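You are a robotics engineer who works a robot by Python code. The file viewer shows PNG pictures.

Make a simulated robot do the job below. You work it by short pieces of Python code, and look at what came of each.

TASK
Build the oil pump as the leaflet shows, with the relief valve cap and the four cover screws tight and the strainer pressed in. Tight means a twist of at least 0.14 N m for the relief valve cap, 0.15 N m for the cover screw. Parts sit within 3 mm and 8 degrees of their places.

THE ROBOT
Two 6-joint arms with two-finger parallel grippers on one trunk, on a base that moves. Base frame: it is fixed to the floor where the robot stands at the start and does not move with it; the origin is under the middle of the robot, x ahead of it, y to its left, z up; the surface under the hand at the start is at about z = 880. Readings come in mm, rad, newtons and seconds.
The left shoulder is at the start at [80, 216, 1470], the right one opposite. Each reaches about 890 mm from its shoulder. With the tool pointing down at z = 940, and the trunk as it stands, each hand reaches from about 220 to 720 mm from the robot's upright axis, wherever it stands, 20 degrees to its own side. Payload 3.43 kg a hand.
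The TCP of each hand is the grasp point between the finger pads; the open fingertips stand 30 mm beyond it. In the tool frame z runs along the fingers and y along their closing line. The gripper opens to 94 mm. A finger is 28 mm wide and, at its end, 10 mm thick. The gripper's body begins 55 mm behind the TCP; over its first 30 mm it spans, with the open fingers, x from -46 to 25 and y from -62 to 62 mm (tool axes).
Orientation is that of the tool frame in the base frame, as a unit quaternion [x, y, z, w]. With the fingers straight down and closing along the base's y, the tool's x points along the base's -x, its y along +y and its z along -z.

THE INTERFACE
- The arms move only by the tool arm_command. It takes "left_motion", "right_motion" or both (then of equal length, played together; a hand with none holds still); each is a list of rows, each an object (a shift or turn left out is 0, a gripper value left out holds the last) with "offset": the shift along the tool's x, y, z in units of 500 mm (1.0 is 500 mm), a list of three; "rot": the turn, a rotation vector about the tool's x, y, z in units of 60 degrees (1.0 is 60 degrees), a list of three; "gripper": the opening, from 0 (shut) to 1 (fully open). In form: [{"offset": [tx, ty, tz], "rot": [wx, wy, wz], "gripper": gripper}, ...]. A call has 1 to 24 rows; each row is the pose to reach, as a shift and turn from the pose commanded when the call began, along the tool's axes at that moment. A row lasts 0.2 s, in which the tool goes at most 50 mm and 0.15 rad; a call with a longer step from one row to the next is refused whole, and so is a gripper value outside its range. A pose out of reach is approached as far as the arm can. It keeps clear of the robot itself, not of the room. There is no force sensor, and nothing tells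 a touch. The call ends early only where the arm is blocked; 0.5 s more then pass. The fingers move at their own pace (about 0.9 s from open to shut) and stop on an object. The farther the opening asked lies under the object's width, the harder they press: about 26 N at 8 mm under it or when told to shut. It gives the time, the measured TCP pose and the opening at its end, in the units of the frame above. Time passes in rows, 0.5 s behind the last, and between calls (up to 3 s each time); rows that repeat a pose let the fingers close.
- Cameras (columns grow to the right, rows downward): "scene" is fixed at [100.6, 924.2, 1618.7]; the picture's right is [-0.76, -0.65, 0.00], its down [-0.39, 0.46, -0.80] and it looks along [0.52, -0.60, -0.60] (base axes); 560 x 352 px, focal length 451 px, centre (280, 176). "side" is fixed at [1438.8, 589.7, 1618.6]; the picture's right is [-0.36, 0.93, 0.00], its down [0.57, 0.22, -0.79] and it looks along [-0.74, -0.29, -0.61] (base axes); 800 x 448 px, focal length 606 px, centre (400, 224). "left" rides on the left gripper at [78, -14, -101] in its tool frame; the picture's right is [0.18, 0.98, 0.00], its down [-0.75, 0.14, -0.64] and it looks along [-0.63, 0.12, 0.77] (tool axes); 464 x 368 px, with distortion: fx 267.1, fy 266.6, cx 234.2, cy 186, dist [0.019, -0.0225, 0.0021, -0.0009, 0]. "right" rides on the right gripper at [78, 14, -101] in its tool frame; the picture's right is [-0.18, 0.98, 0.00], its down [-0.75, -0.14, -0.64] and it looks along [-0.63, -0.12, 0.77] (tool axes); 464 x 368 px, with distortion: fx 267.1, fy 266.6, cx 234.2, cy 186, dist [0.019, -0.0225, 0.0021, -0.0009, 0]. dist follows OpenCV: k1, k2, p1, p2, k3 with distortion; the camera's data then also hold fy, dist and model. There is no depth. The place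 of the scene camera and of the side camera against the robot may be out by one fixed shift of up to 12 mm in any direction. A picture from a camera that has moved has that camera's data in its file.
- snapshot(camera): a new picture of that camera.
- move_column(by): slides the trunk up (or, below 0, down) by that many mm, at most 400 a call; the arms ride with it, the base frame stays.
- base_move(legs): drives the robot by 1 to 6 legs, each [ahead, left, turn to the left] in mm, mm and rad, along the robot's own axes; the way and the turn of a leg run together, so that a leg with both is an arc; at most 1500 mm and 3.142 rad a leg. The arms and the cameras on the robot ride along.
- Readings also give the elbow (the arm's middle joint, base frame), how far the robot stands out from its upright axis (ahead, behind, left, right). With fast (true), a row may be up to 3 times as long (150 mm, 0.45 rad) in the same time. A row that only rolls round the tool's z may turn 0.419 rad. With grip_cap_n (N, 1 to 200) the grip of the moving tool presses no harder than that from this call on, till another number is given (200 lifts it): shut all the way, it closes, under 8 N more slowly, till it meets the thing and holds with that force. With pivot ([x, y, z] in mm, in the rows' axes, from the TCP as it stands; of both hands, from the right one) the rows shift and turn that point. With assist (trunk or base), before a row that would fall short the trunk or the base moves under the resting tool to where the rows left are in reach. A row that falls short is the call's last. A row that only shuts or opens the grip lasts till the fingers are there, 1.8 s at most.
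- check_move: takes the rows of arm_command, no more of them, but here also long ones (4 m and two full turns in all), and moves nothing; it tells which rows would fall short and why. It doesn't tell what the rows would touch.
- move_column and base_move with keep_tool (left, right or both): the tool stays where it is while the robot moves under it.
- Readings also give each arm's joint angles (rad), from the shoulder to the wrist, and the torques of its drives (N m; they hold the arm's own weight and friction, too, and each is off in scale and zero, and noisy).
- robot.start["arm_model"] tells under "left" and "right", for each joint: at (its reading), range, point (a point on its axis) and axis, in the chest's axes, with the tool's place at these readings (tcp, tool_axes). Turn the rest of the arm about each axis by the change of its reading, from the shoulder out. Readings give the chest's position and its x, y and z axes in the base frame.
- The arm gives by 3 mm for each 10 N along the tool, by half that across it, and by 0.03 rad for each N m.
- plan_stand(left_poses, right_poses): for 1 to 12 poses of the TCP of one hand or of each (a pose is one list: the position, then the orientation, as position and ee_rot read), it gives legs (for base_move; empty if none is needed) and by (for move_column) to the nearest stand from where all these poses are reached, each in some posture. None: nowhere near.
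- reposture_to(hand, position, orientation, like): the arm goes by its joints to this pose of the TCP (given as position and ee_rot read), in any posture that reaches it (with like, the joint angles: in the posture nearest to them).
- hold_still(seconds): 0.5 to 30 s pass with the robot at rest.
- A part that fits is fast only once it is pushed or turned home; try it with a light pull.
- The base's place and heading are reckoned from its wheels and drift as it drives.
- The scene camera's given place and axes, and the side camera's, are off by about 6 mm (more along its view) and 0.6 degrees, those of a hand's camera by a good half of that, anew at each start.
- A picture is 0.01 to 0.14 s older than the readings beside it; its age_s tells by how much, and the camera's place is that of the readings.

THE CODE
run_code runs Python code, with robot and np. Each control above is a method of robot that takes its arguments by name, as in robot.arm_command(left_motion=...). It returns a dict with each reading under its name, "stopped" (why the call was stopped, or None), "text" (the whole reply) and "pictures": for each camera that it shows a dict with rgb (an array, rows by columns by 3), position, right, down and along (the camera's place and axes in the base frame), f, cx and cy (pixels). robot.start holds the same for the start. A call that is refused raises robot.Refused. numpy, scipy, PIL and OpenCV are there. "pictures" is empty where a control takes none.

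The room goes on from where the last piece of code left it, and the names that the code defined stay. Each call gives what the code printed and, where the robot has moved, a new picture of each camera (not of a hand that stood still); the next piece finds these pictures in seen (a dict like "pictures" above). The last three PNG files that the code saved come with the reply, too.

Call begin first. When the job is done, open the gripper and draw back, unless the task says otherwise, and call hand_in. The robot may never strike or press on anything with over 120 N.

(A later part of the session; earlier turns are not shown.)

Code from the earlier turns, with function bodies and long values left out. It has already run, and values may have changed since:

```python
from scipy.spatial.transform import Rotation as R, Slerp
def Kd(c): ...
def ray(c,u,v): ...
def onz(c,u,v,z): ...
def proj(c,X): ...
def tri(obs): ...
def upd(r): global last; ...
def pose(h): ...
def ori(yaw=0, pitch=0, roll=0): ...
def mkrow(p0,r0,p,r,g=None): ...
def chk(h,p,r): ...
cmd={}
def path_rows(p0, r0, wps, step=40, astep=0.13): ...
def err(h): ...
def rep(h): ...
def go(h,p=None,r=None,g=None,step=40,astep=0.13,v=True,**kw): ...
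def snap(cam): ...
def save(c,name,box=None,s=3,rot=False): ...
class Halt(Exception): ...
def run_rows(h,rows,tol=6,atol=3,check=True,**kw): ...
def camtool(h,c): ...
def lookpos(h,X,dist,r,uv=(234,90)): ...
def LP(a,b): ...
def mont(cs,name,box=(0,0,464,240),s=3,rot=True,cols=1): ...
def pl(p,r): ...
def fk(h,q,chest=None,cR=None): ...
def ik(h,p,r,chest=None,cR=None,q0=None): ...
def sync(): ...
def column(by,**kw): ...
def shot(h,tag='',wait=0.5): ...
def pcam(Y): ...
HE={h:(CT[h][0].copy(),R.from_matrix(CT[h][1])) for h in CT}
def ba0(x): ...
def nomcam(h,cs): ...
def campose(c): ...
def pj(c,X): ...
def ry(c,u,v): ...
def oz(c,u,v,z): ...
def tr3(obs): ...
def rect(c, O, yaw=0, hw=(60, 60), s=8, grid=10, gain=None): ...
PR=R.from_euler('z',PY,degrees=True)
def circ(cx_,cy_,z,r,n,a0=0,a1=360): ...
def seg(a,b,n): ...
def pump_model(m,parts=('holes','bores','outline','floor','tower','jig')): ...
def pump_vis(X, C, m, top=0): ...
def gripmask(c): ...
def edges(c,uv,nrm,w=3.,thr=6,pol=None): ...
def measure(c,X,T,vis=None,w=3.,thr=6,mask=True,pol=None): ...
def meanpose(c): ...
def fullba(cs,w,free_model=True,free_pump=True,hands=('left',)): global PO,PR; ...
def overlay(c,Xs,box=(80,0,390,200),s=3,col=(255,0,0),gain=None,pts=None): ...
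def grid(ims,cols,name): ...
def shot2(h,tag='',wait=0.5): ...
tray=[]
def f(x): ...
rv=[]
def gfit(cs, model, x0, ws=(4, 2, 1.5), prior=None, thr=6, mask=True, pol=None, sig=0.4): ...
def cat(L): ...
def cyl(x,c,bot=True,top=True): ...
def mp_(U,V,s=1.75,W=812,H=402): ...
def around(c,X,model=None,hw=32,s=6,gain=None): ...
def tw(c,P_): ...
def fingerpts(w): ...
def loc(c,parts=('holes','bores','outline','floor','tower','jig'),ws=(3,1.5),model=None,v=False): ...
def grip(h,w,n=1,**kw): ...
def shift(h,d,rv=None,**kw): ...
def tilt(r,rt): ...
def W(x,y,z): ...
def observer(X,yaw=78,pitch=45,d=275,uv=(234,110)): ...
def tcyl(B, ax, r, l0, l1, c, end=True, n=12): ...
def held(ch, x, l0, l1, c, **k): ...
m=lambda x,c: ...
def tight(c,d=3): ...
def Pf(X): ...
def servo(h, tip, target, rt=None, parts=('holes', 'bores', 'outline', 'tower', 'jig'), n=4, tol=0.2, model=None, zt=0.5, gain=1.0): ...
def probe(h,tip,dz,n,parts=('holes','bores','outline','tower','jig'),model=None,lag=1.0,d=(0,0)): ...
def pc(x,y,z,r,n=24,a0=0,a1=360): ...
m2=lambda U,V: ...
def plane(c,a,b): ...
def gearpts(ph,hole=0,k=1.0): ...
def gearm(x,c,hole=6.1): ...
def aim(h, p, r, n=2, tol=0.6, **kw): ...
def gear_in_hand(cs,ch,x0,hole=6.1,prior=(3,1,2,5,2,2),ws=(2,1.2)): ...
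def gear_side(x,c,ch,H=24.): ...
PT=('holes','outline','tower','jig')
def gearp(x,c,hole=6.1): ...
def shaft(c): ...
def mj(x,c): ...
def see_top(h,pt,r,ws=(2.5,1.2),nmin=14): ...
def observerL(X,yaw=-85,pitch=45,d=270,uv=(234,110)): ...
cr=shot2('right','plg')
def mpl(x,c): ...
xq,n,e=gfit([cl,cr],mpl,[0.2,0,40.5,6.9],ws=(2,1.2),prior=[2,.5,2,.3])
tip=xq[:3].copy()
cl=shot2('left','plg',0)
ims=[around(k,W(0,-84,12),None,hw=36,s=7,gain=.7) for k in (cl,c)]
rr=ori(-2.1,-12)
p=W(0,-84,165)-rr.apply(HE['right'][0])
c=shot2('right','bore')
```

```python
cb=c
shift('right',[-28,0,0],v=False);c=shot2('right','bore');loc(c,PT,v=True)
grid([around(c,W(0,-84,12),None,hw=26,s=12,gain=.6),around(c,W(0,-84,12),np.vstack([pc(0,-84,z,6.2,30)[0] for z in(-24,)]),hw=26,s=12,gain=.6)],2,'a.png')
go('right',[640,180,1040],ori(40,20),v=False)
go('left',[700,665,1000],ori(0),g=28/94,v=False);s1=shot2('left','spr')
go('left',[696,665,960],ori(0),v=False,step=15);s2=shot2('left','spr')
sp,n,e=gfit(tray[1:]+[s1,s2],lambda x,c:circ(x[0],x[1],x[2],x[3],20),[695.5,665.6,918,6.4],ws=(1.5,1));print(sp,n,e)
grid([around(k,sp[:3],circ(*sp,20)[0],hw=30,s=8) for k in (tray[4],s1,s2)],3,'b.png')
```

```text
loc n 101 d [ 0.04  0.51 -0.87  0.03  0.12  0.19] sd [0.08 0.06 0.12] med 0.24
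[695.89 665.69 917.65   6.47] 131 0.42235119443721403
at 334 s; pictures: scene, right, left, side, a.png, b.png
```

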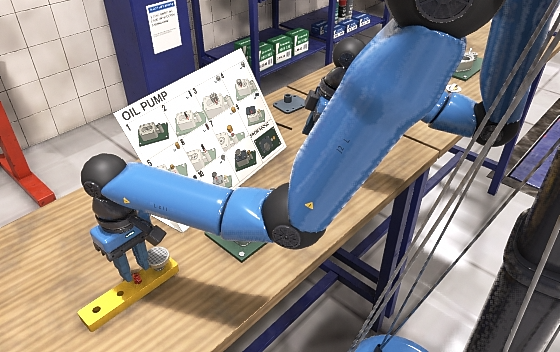

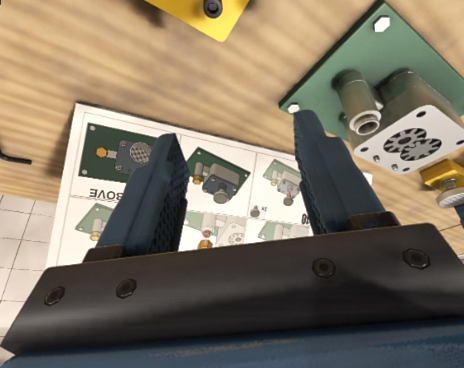

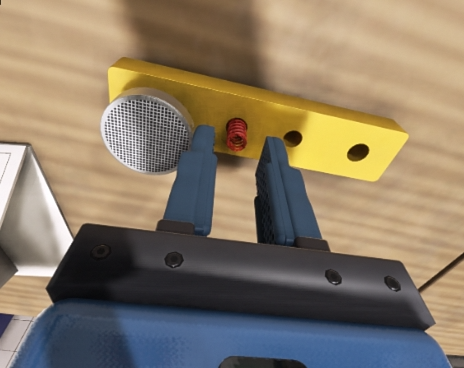

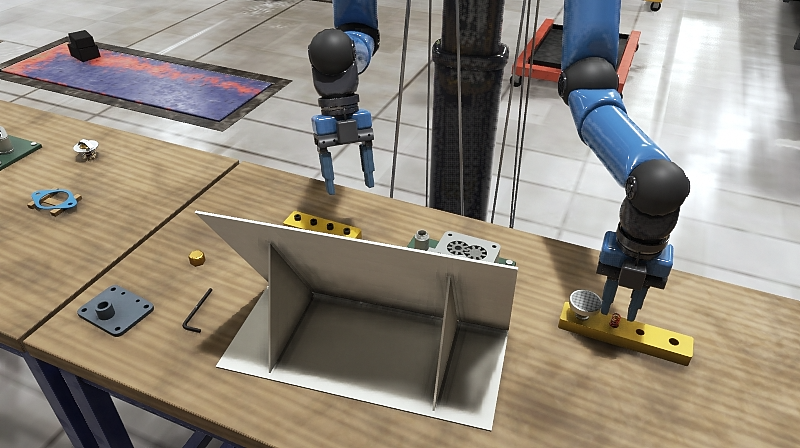

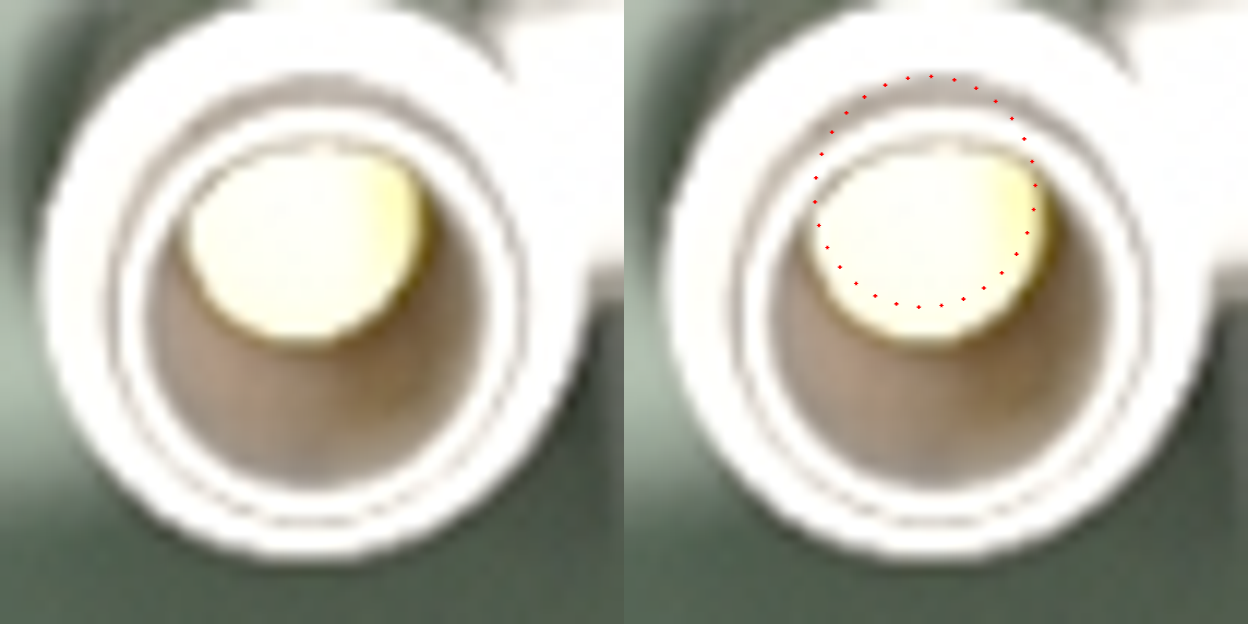

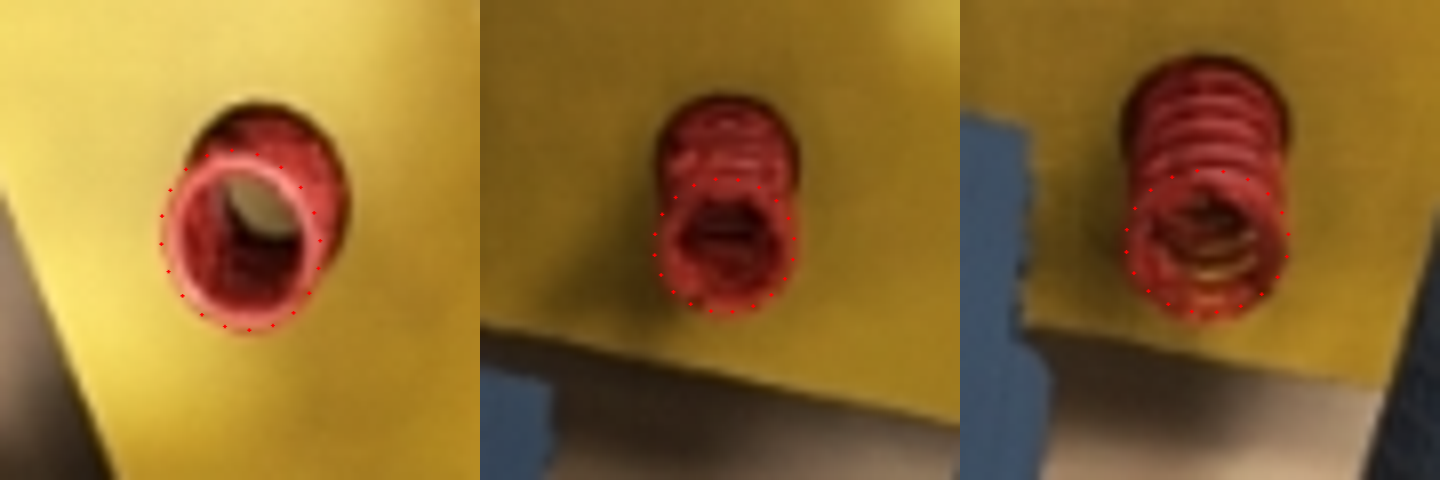

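```python
shift('left',[0,0,25],step=15,v=False)
go('left',[sp[0],sp[1],985],ori(88),v=False)
go('left',[sp[0],sp[1],962],ori(88),v=False,step=12)
c,t,x=see_top('left',sp,sp[3],ws=(2,1.2))
shift('left',cmd['left'][1].apply(t-[0,0,19]),step=8,v=False)
c2,t,x2=see_top('left',sp,sp[3],ws=(2,1.2))
grid([around(k,sp[:3],circ(*xx,sp[2],sp[3],24)[0],hw=40,s=8,gain=.7) for k,xx in((c,x),(c2,x2))],2,'a.png')
```

```text
top in tool [ 2.65 -0.02 44.33] world [695.13 664.47] 22 0.46 tilt [-0.06  0.12  0.22]
top in tool [-1.55 -0.66 20.  ] world [694.98 665.04] 21 0.28 tilt [-0.08  0.08  0.17]
at 341 s; pictures: scene, left, side, a.png
```

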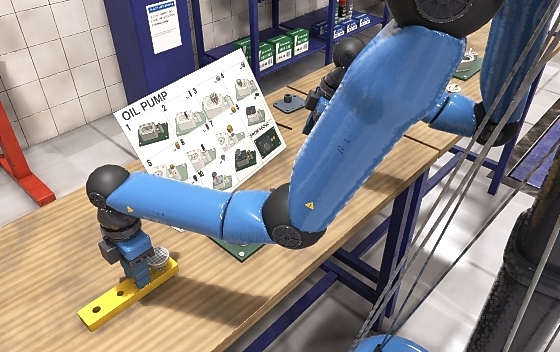

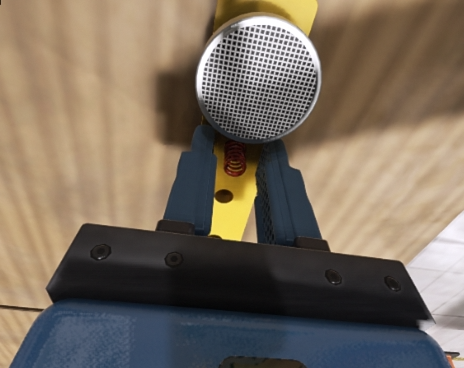

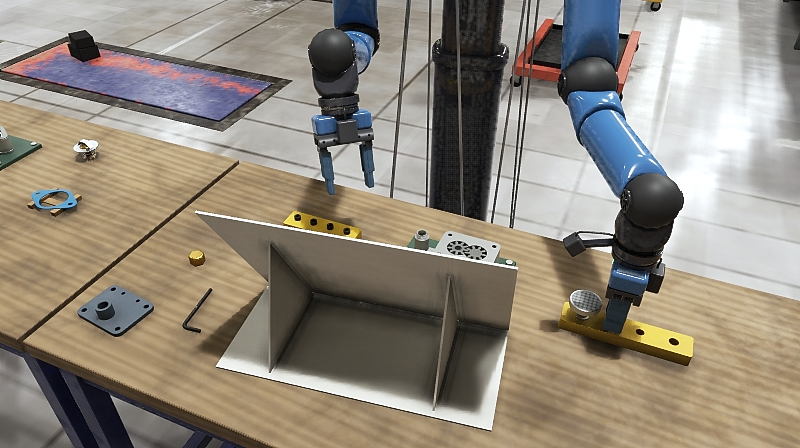

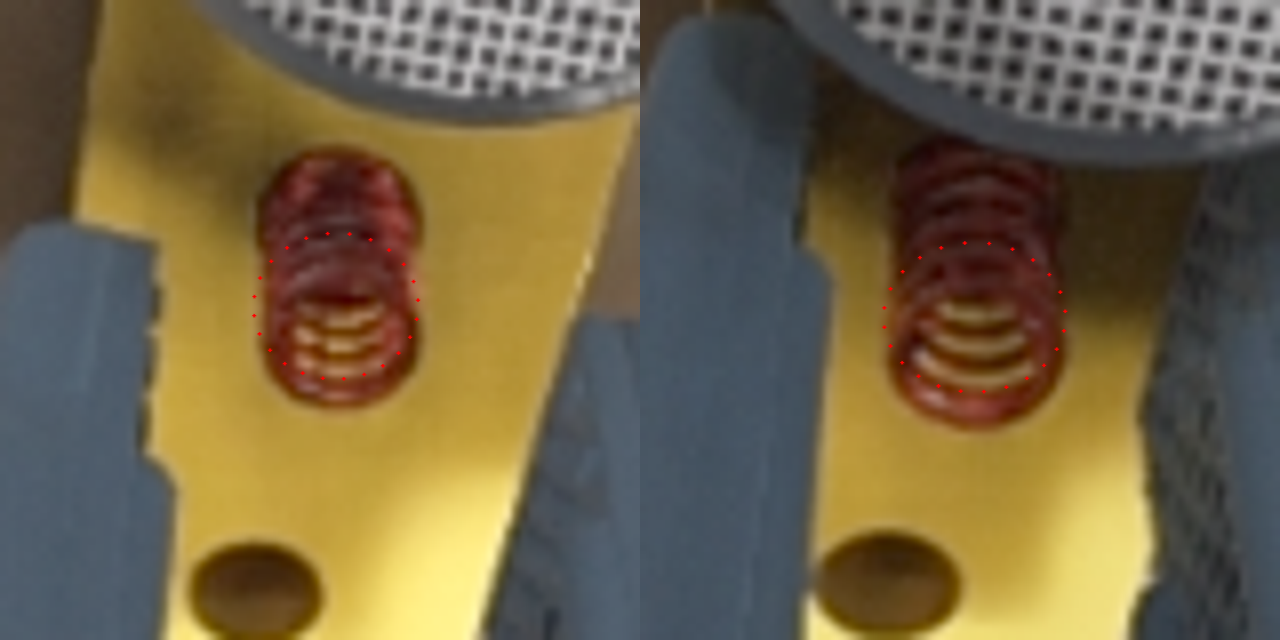

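```python
shift('left',[-0.5,2.4,0],v=False)
c=shot2('left','spr');print(c['mp'])
print(grip('left',17));print(grip('left',3,grip_cap_n=15))
c1=shot2('left','spr');print(c1['w'],c1['mp'])
shift('left',[0,0,28],step=7,v=False);shift('left',[0,0,60],v=False)
go('left',[660,480,1035],ori(30),v=False)
go('left',W(0,-84,86),ori(-2.1))
p,rr=observer(W(0,-84,30),yaw=80,d=265);print(p,chk('right',p,rr));go('right',p,rr,g=1)
cl=shot2('left','spr');cr=shot2('right','spr',0);loc(cl,PT,v=True);loc(cr,PT,v=True)
tight(cl);tight(cr)
xs=np.array([0,0,58,0,0,6.3])
m=lambda x,c: held(cl,x,1,24,c)
grid([around(k,tw(cl,[0,0,45]),m(xs,k)[0],hw=36,s=10,gain=.7) for k in (cl,cr)],2,'a.png')
```

```text
[694.42 666.82 937.68]
16.8
11.9
11.9 [694.22 667.32 937.38]
left at [ 640.5  320.8 1025. ] err [-1.32 -0.22  0.69] aerr [0.12 0.23 0.27] w 11.9 q [-0.524, 0.147, 0.0, 1.789, 0.0, -1.939, 0.382] t 350.2
[ 612.43  199.65 1049.17] every row is in reach
right at [ 613.8  201.3 1048. ] err [ 1.37  1.65 -1.17] aerr [ 0.05 -0.33 -0.23] w 93.7 q [0.091, -0.246, 0.0, 2.087, 0.77, -1.623, -1.246] t 351.9
loc n 217 d [-0.27  0.25 -0.82 -0.12 -0.12 -0.06] sd [0.11 0.09 0.12] med 0.34
loc n 236 d [ 0.56  0.45 -0.48 -0.26 -0.23  0.15] sd [0.2  0.18 0.19] med 0.36
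at 352 s; pictures: scene, right, left, side, a.png
```

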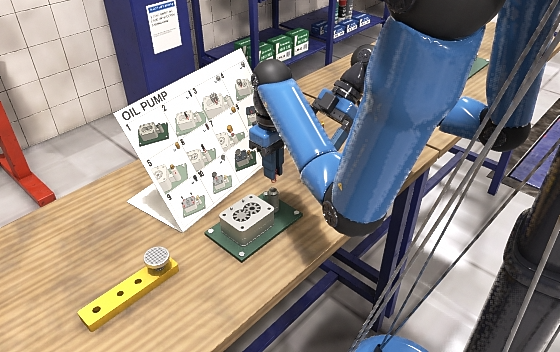

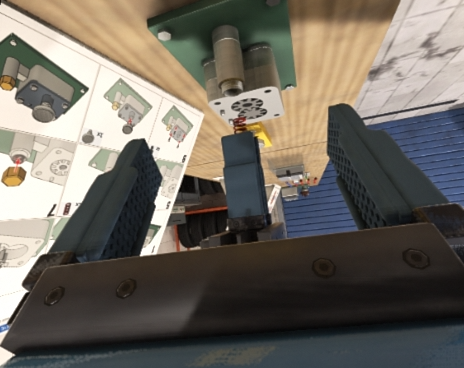

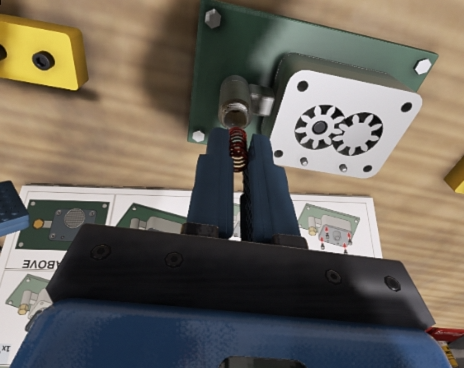

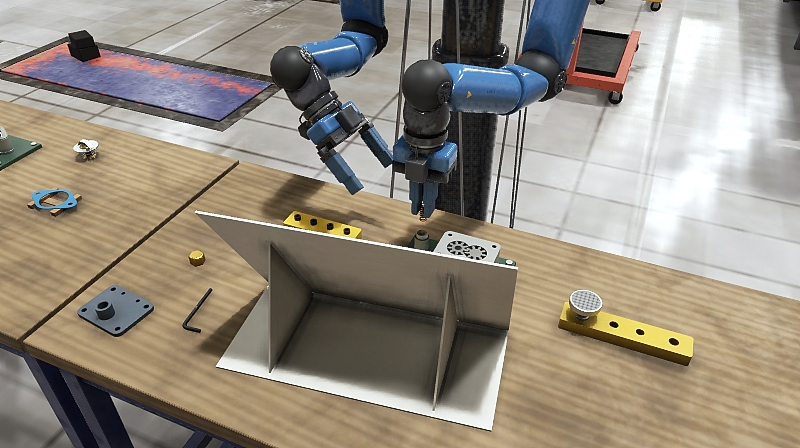

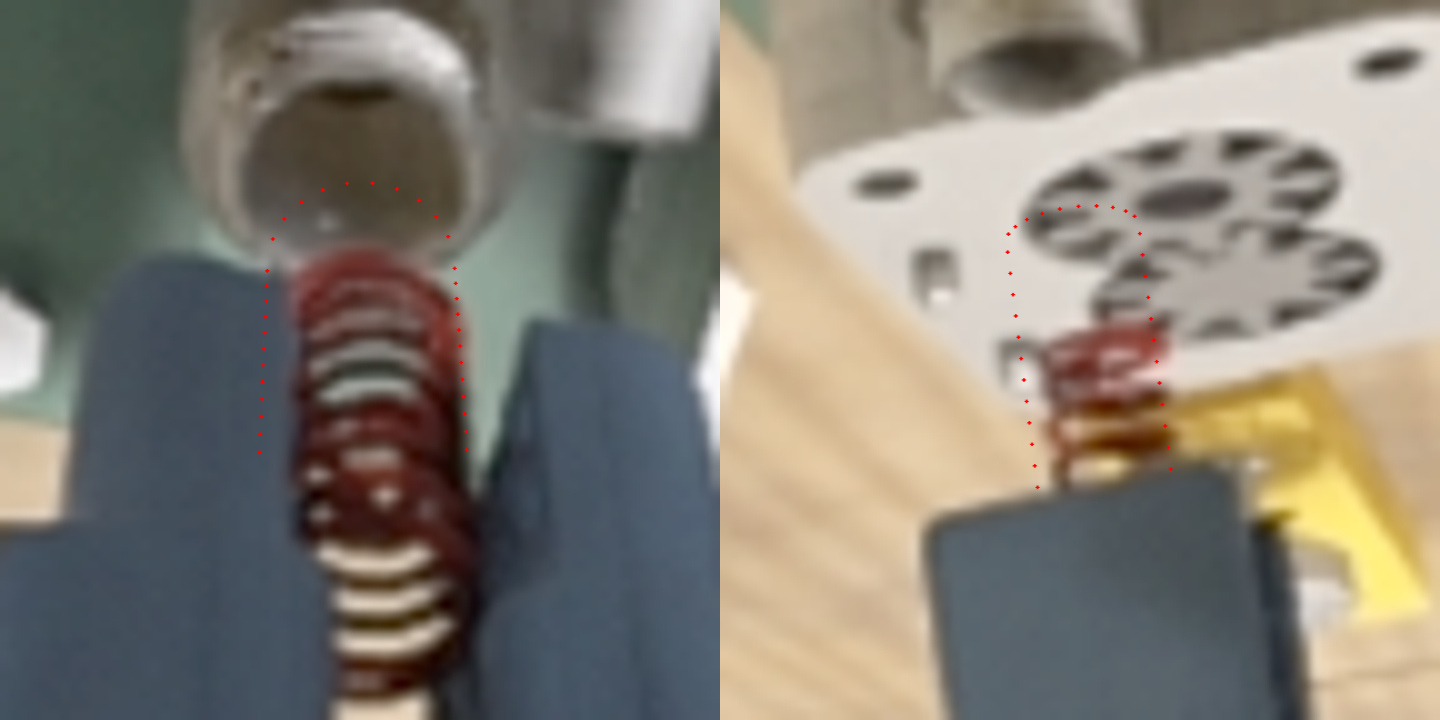

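```python
m=lambda x,c: held(cl,x,1,12,c)
xs,n,e=gfit([cl,cr],m,[1.2,0,46,0,0,6.1],ws=(1.5,1),prior=[1,.4,2,1,.3,.2]);print(xs,n,e)
grid([around(k,tw(cl,[0,0,45]),m(xs,k)[0],hw=36,s=10,gain=.7) for k in (cl,cr)],2,'a.png')
tip=xs[:3].copy()
c=servo('left',tip,[0,-84,15],ori(-2.1),PT,n=5,zt=0.8,gain=0.75,tol=0.4)
cr=shot2('right','spr',0)
grid([around(k,W(0,-84,15),None,hw=36,s=10,gain=.7) for k in (c,cr)],2,'b.png')
```

```text
[ 1.25  0.14 46.45 -0.03  0.03  6.03] 61 0.13845887117422043
 tip [ -2.72 -83.84  39.65] tilt [0.1  0.14 0.24]
 tip [ -0.01 -82.63  20.99] tilt [-0.27 -0.05 -0.24]
 tip [  0.43 -84.29  17.07] tilt [0.09 0.38 0.31]
 tip [  0.91 -84.43  15.74] tilt [ 0.05 -0.33 -0.19]
 tip [  0.48 -83.96  15.03] tilt [-0.24 -0.12 -0.2 ]
 tip [ -0.96 -83.79  14.81] tilt [0.13 0.28 0.25]
at 358 s; pictures: scene, left, side, a.png, b.png
```

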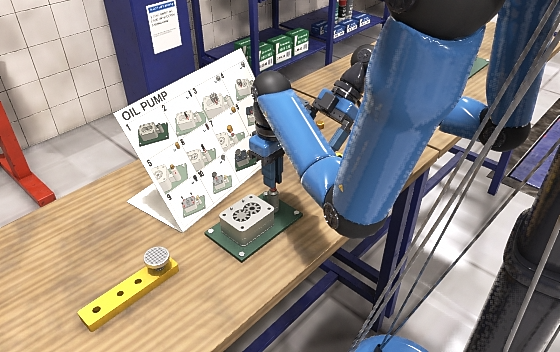

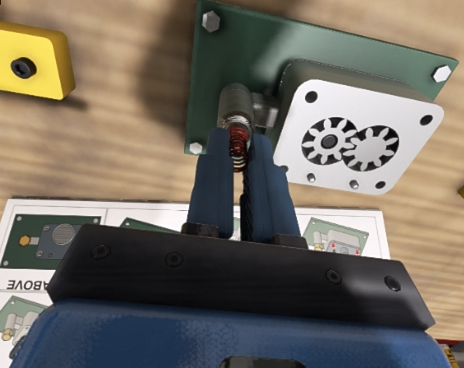

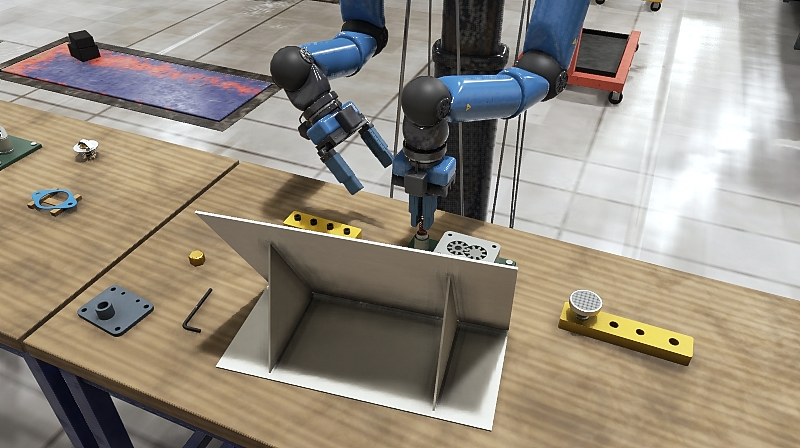

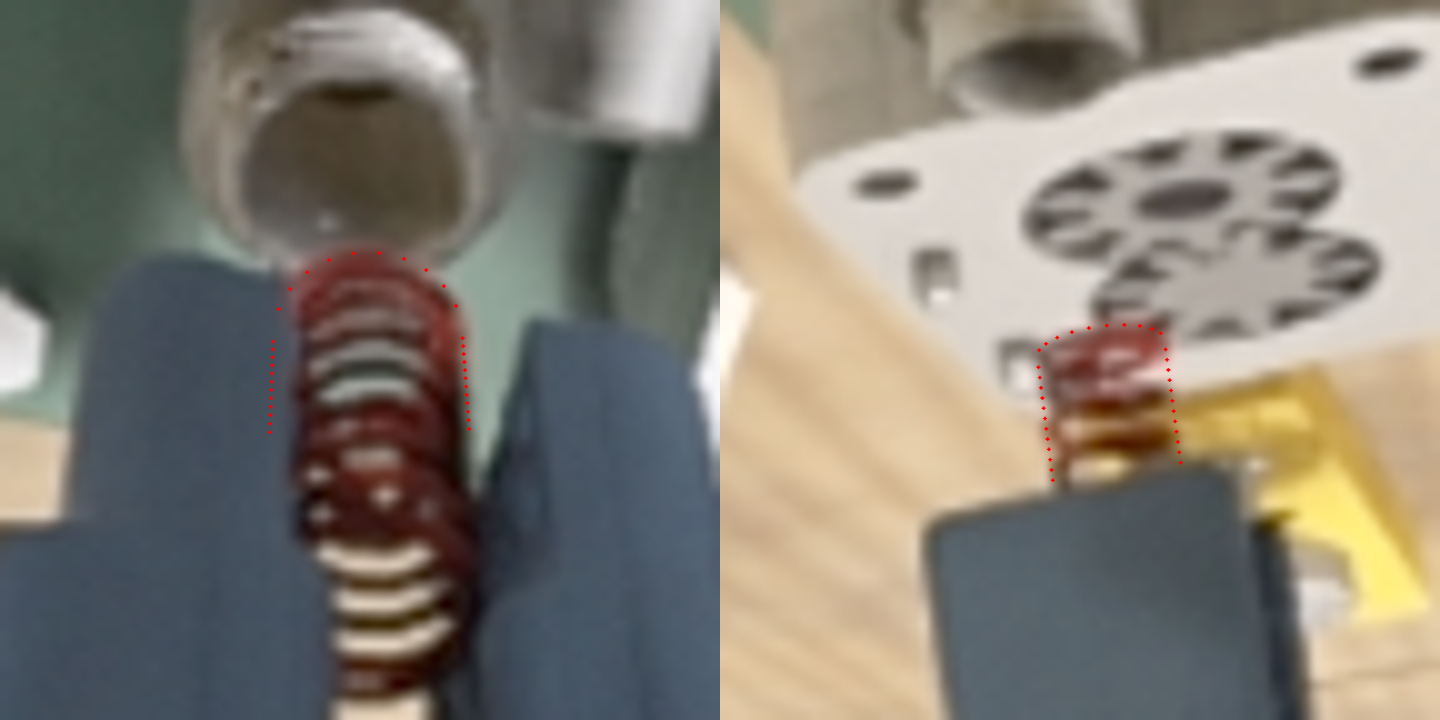

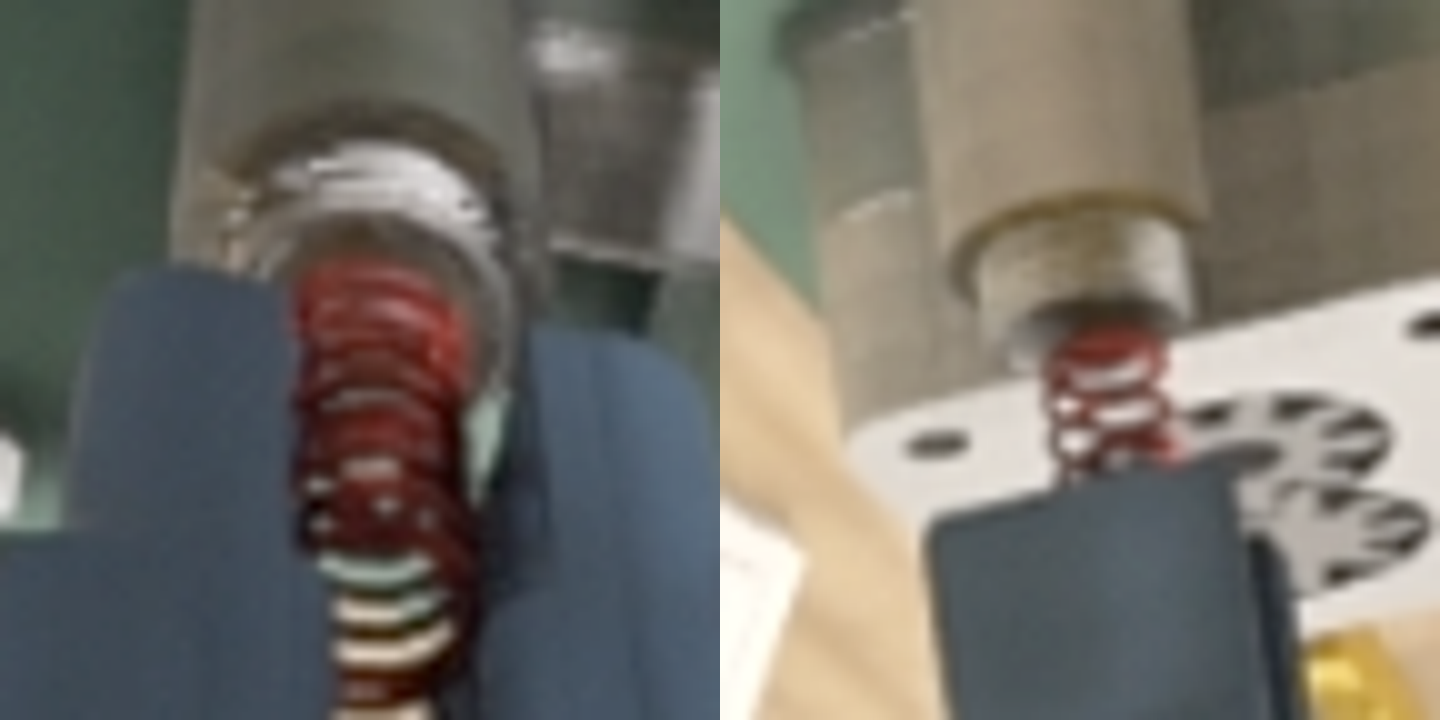

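```python
def servo(h,tip,target,rt=None,parts=('holes','outline','tower','jig'),n=4,tol=0.3,model=None,zt=0.6,gain=0.75,at=0.5):
    for i in range(n+1):
        c=shot2(h,'servo');loc(c,parts,model=model)
        T_=Pf(tw(c,tip));e=np.array(target)-T_
        a=np.zeros(3) if rt is None else tilt(rt,c['fr'])
        print(' tip',T_,'tilt',-a)
        if (np.hypot(*e[:2])<tol and abs(e[2])<zt and np.abs(a).max()<at) or i==n: break
        p,r=cmd[h];dR=R.from_rotvec(np.radians(a)*(np.abs(a)>at)*0.7)
        e=np.where(np.abs(e)>2,e-np.sign(e)*0.3,e*gain)
        go(h,p+PR.apply(e)+r.apply(tip)-(dR*r).apply(tip),dR*r,step=10,v=False)
    return c
shift('left',[0.5,0,0],v=False)
c=probe('left',tip,-3.4,5,PT,lag=1.5)
print(grip('left',16));print(grip('left',26,grip_cap_n=200))
shift('left',[0,0,25],step=10,v=False);go('left',W(20,-84,75),g=60/94,v=False)
cl=shot2('left','spr');cr=shot2('right','spr',0);loc(cl,PT);loc(cr,PT)
grid([around(k,W(0,-84,12),pc(0,-84,14,6,16)[0],hw=30,s=12,gain=.7) for k in (cl,cr)],2,'b.png')
```

```text
tip [ -0.74 -83.85  12.37] lag 0.04 tilt [-0.17  0.27  0.15] w 11.9 tq [-0.72, 10.13, -0.21, 6.34, 0.01, -0.12, 0.0]
 tip [ -0.53 -83.83   8.97] lag 0.04 tilt [-0.15  0.32  0.2 ] w 11.9 tq [-0.62, 10.15, 0.03, 6.18, 0.04, -0.12, 0.07]
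 tip [ -0.36 -83.84   5.67] lag 0.14 tilt [-0.14  0.33  0.22] w 11.9 tq [-0.85, 10.36, -0.21, 6.29, 0.02, -0.11, 0.02]
 tip [ -0.66 -84.36   2.16] lag 0.02 tilt [-0.12  0.31  0.2 ] w 11.9 tq [-0.8, 10.68, -0.3, 6.48, 0.02, -0.12, 0.04]
 tip [ -0.59 -84.45  -0.9 ] lag 0.37 tilt [-0.16  0.44  0.19] w 11.9 tq [-0.76, 10.22, -0.3, 6.44, 0.0, -0.13, 0.06]
15.9
25.7
at 369 s; pictures: scene, left, side, b.png
```

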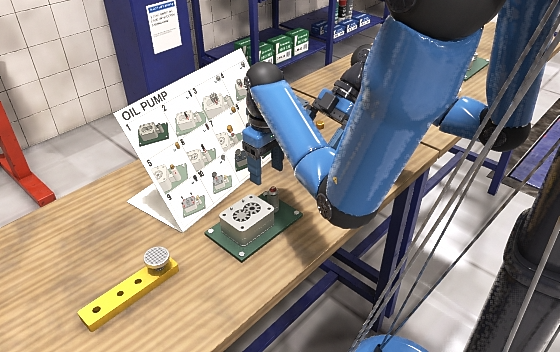

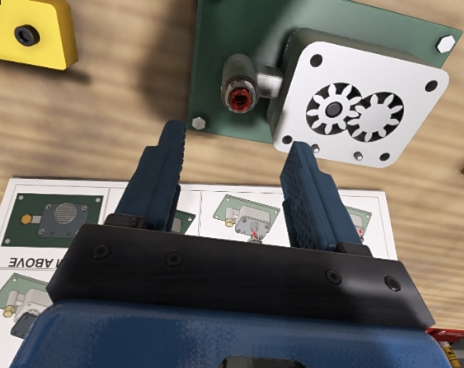

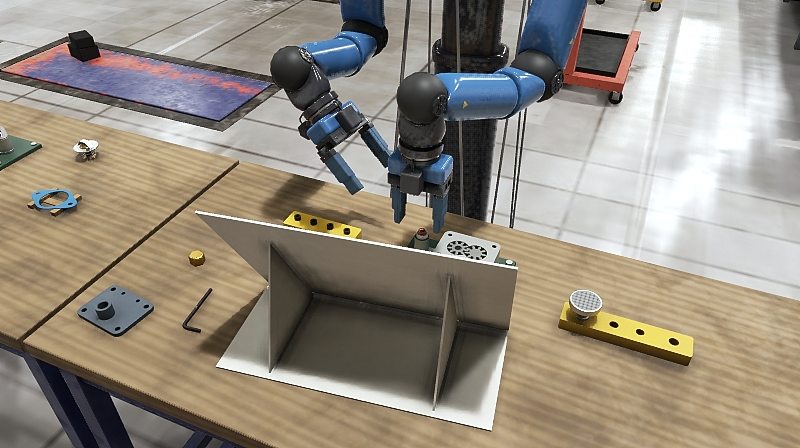

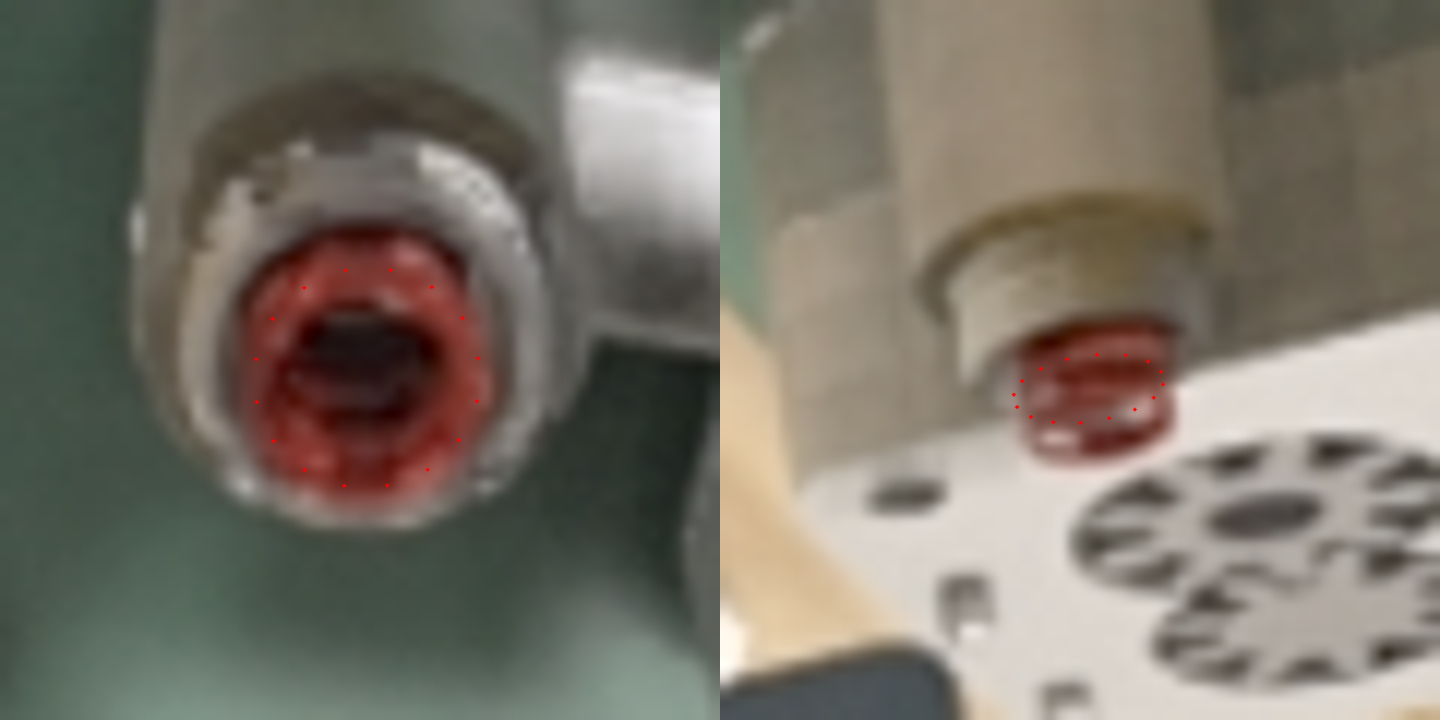

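```python
go('left',[640,560,1040],ori(-30,10),g=1,v=False)
go('right',[650,80,1040],ori(30,15),v=False)
cp0=tr3([(rv[4],*mp_(405,1119)),(rv[5],*mp_(1174,957))]);print(cp0)
cv=[]
for p,rr in [([740,-55,990],ori(0)),([795,-60,985],ori(-50)),([790,-60,965],ori(0))]:
    go('right',p,rr,g=45/94,v=False);cv.append(shot2('right','cap'))
grid([rect(c,cp0[0],0,(22,22),12,10) for c in cv]+[around(c,cp0[0],None,hw=33,s=8) for c in cv],3,'a.png')
```

```text
(array([789.35, -61.51, 894.98]), [array([-0.1,  0. ]), array([ 0.2, -0. ])])
at 380 s; pictures: scene, right, left, side, a.png
```

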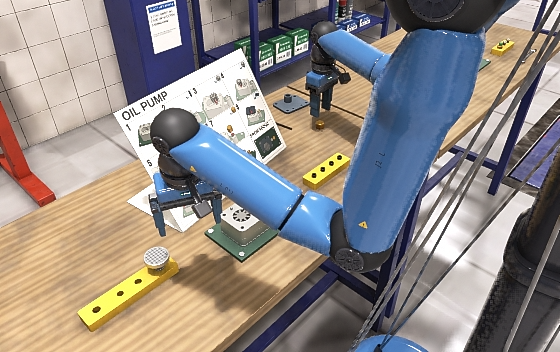

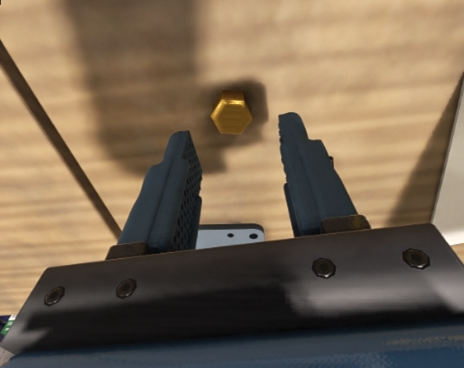

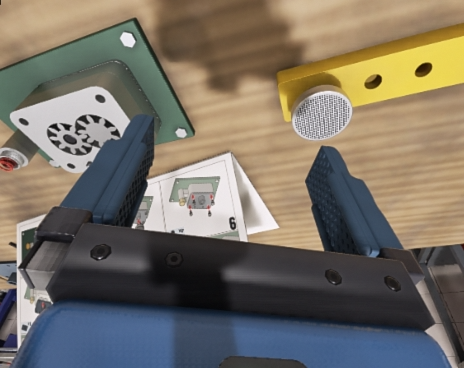

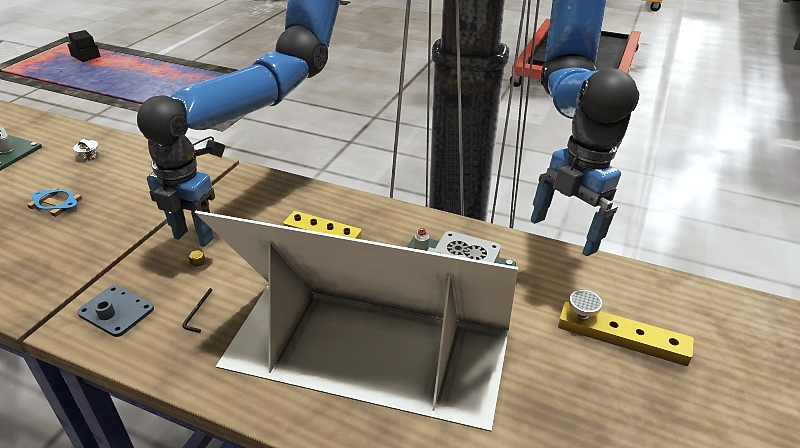

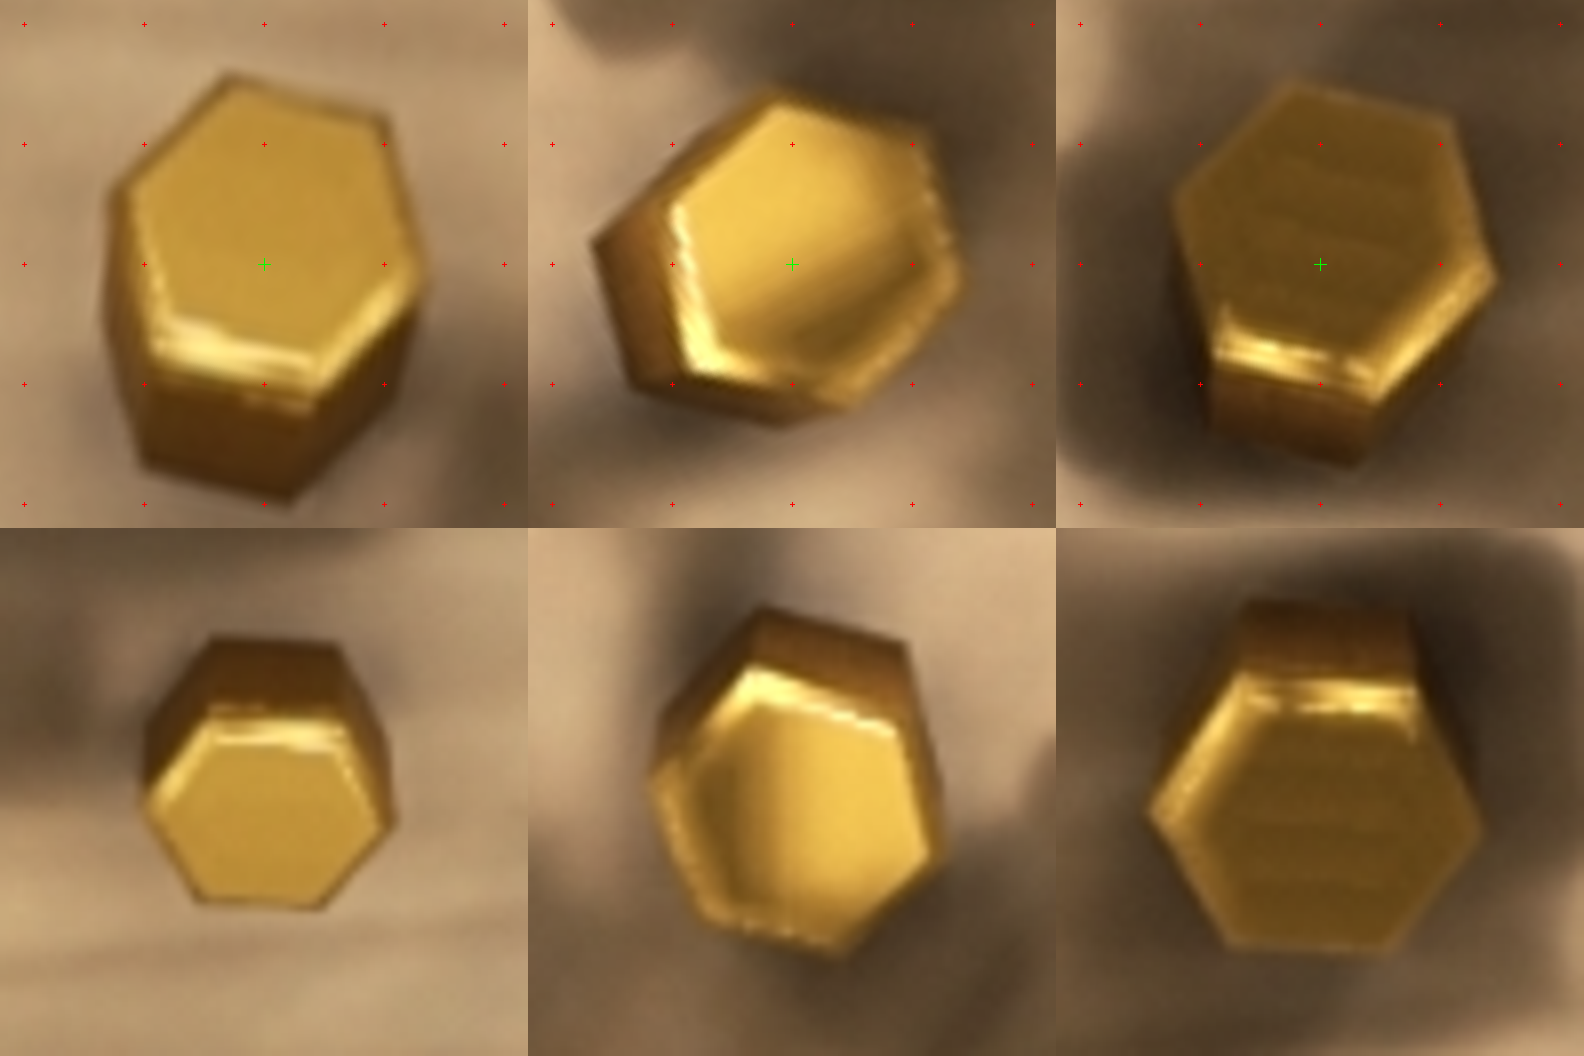

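```python
def hexsil(Ot,Rm,af,H,c,n=6):
    # Ot centre of the top (chamfer edge), Rm columns: flat normal, second, up ; H height
    C=Rm.T@(campose(c)[0]-Ot);L=[];s_=af/2*np.tan(np.pi/6)*0.75
    for i in range(6):
        a=i*np.pi/3;nn=np.array([np.cos(a),np.sin(a),0]);t=np.array([-np.sin(a),np.cos(a),0])
        z=-H if C@nn>af/2 else 0
        L.append(seg(nn*af/2-t*s_+[0,0,z],nn*af/2+t*s_+[0,0,z],n))
    X,T=cat(L);return Ot+X@Rm.T,T@Rm.T
Rz=lambda a:R.from_euler('z',a,degrees=True).as_matrix()
hx_,n,e=gfit(cv+rv[4:6],lambda x,c:hexsil(x[:3],Rz(x[3]),x[4],x[5],c),[791,-62,896,-14,24,16],ws=(2.5,1.2));print(hx_,n,e)
yaw=hx_[3]-90+60;yaw=(yaw+30)%60-30;print(yaw)
go('right',[hx_[0],hx_[1],940],ori(yaw),step=12,v=False)
def see_cap():
    c=shot2('right','cap');tight(c)
    x,n,e=gfit([c],lambda x,c:hexsil(np.r_[x[:2],hx_[2]],Rz(x[2]),hx_[4],hx_[5],c),[hx_[0],hx_[1],hx_[3]],ws=(2.5,1.2))
    t=c['mr'].inv().apply(np.r_[x[:2],hx_[2]]-c['mp']);print('in tool',t,x,n,e,tilt(c['mr'],ori(yaw)))
    if n<20: raise Halt('not seen')
    return c,t,x
c,t,x=see_cap()
shift('right',cmd['right'][1].apply(t-[0,0,17.5]),step=8,v=False)
c2,t,x2=see_cap()
grid([around(k,hx_[:3],hexsil(np.r_[xx[:2],hx_[2]],Rz(xx[2]),hx_[4],hx_[5],k)[0],hw=45,s=8,gain=.7) for k,xx in((c,x),(c2,x2))],2,'a.png')
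```

```text
[790.16 -61.77 898.06 -14.4   23.57  17.91] 155 0.18122711924427096
15.600399013294293
in tool [ 0.5  -1.94 41.2 ] [790.08 -62.04 -15.13] 27 0.12801001473732884 [-0.25 -0.15  0.14]
in tool [ 0.28  0.48 17.17] [789.6  -62.53 -14.99] 27 0.22412510230433083 [-0.28 -0.13  0.15]
at 383 s; pictures: scene, right, side, a.png
```

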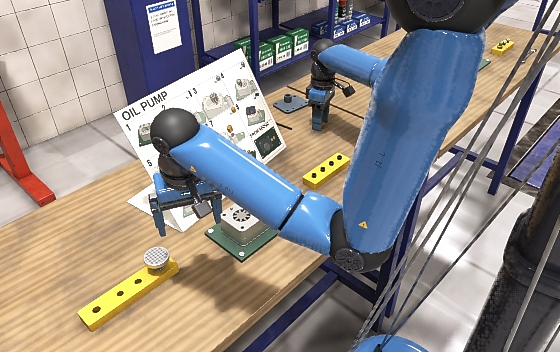

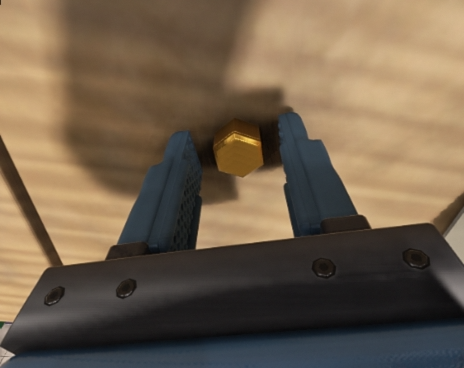

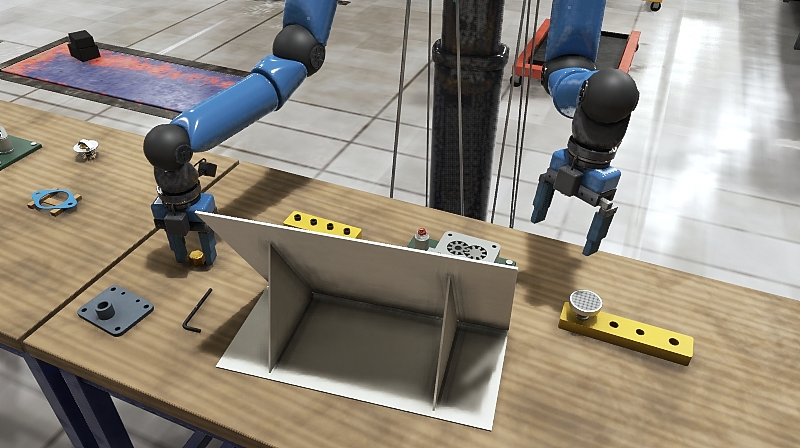

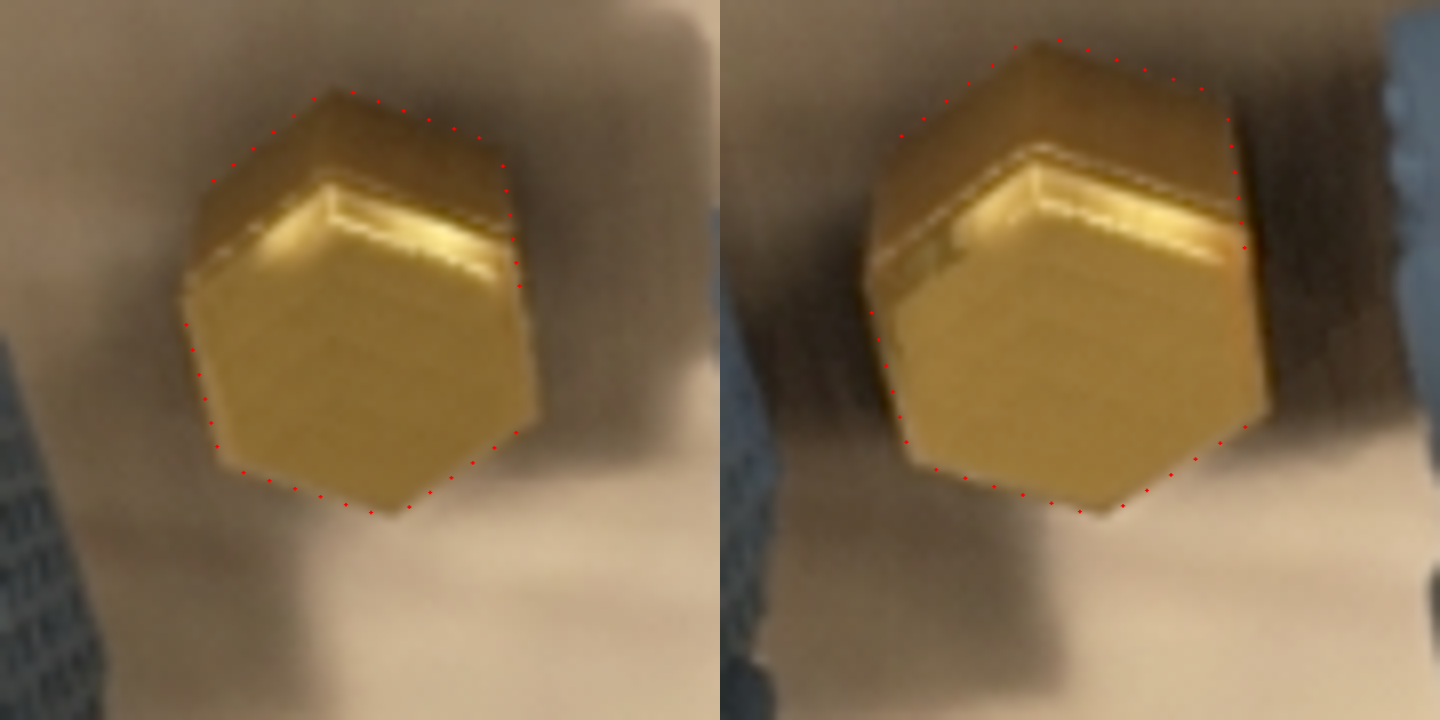

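```python
print(grip('right',28));print(grip('right',12,grip_cap_n=200))
shift('right',[0,0,30],step=10,v=False);shift('right',[-30,0,70],v=False)
go('right',[650,150,1025],ori(10),v=False)
go('right',W(0,-84,70),ori(-2.1))
p,rr=observerL(W(0,-84,20),d=275);go('left',[620,520,1070],ori(-60,35),v=False);go('left',p,rr)
cr=shot2('right','cap');cl=shot2('left','cap',0);loc(cl,PT,v=True);loc(cr,PT,v=True);tight(cl);tight(cr)
def mcap(x,c,ch=None):
    ch=cr if ch is None else ch
    Rm=ch['fr'].as_matrix()@R.from_rotvec(np.radians([x[4],x[5],0])).as_matrix()@np.diag([1,-1,-1.])@Rz(x[3])
    return hexsil(tw(ch,x[:3]),Rm,23.6,17.9,c)
xc,n,e=gfit([cl,cr],mcap,[0.3,0,17.2,30,0,0],ws=(2,1.2),prior=[2,.5,2,1,.3,1]);print(xc,n,e)
grid([around(k,tw(cr,[0,0,30]),mcap(xc,k)[0],hw=40,s=9,gain=.7) for k in (cl,cr)],2,'a.png')
```

```text
27.6
23.4
right at [ 641.2  322.2 1008.3] err [-0.63  1.17 -0.01] aerr [-0.12 -0.23  0.27] w 23.4 q [-0.595, 0.183, 0.0, 1.688, -0.005, -1.868, 0.735] t 389.7
left at [ 626.1  441.9 1043.4] err [-1.16  0.06  0.44] aerr [0.03 0.25 0.25] w 93.9 q [0.192, 0.0, 0.0, 1.836, 0.82, -1.908, -1.522] t 392.8
loc n 151 d [-0.12 -0.03  0.45  0.05 -0.12 -0.02] sd [0.12 0.14 0.12] med 0.29
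loc n 155 d [ 0.49 -0.37 -0.56  0.05 -0.1  -0.19] sd [0.09 0.08 0.13] med 0.35
[ 0.32 -0.09 17.63 30.56 -0.08 -0.2 ] 52 0.2051413500303798
at 393 s; pictures: scene, right, left, side, a.png
```

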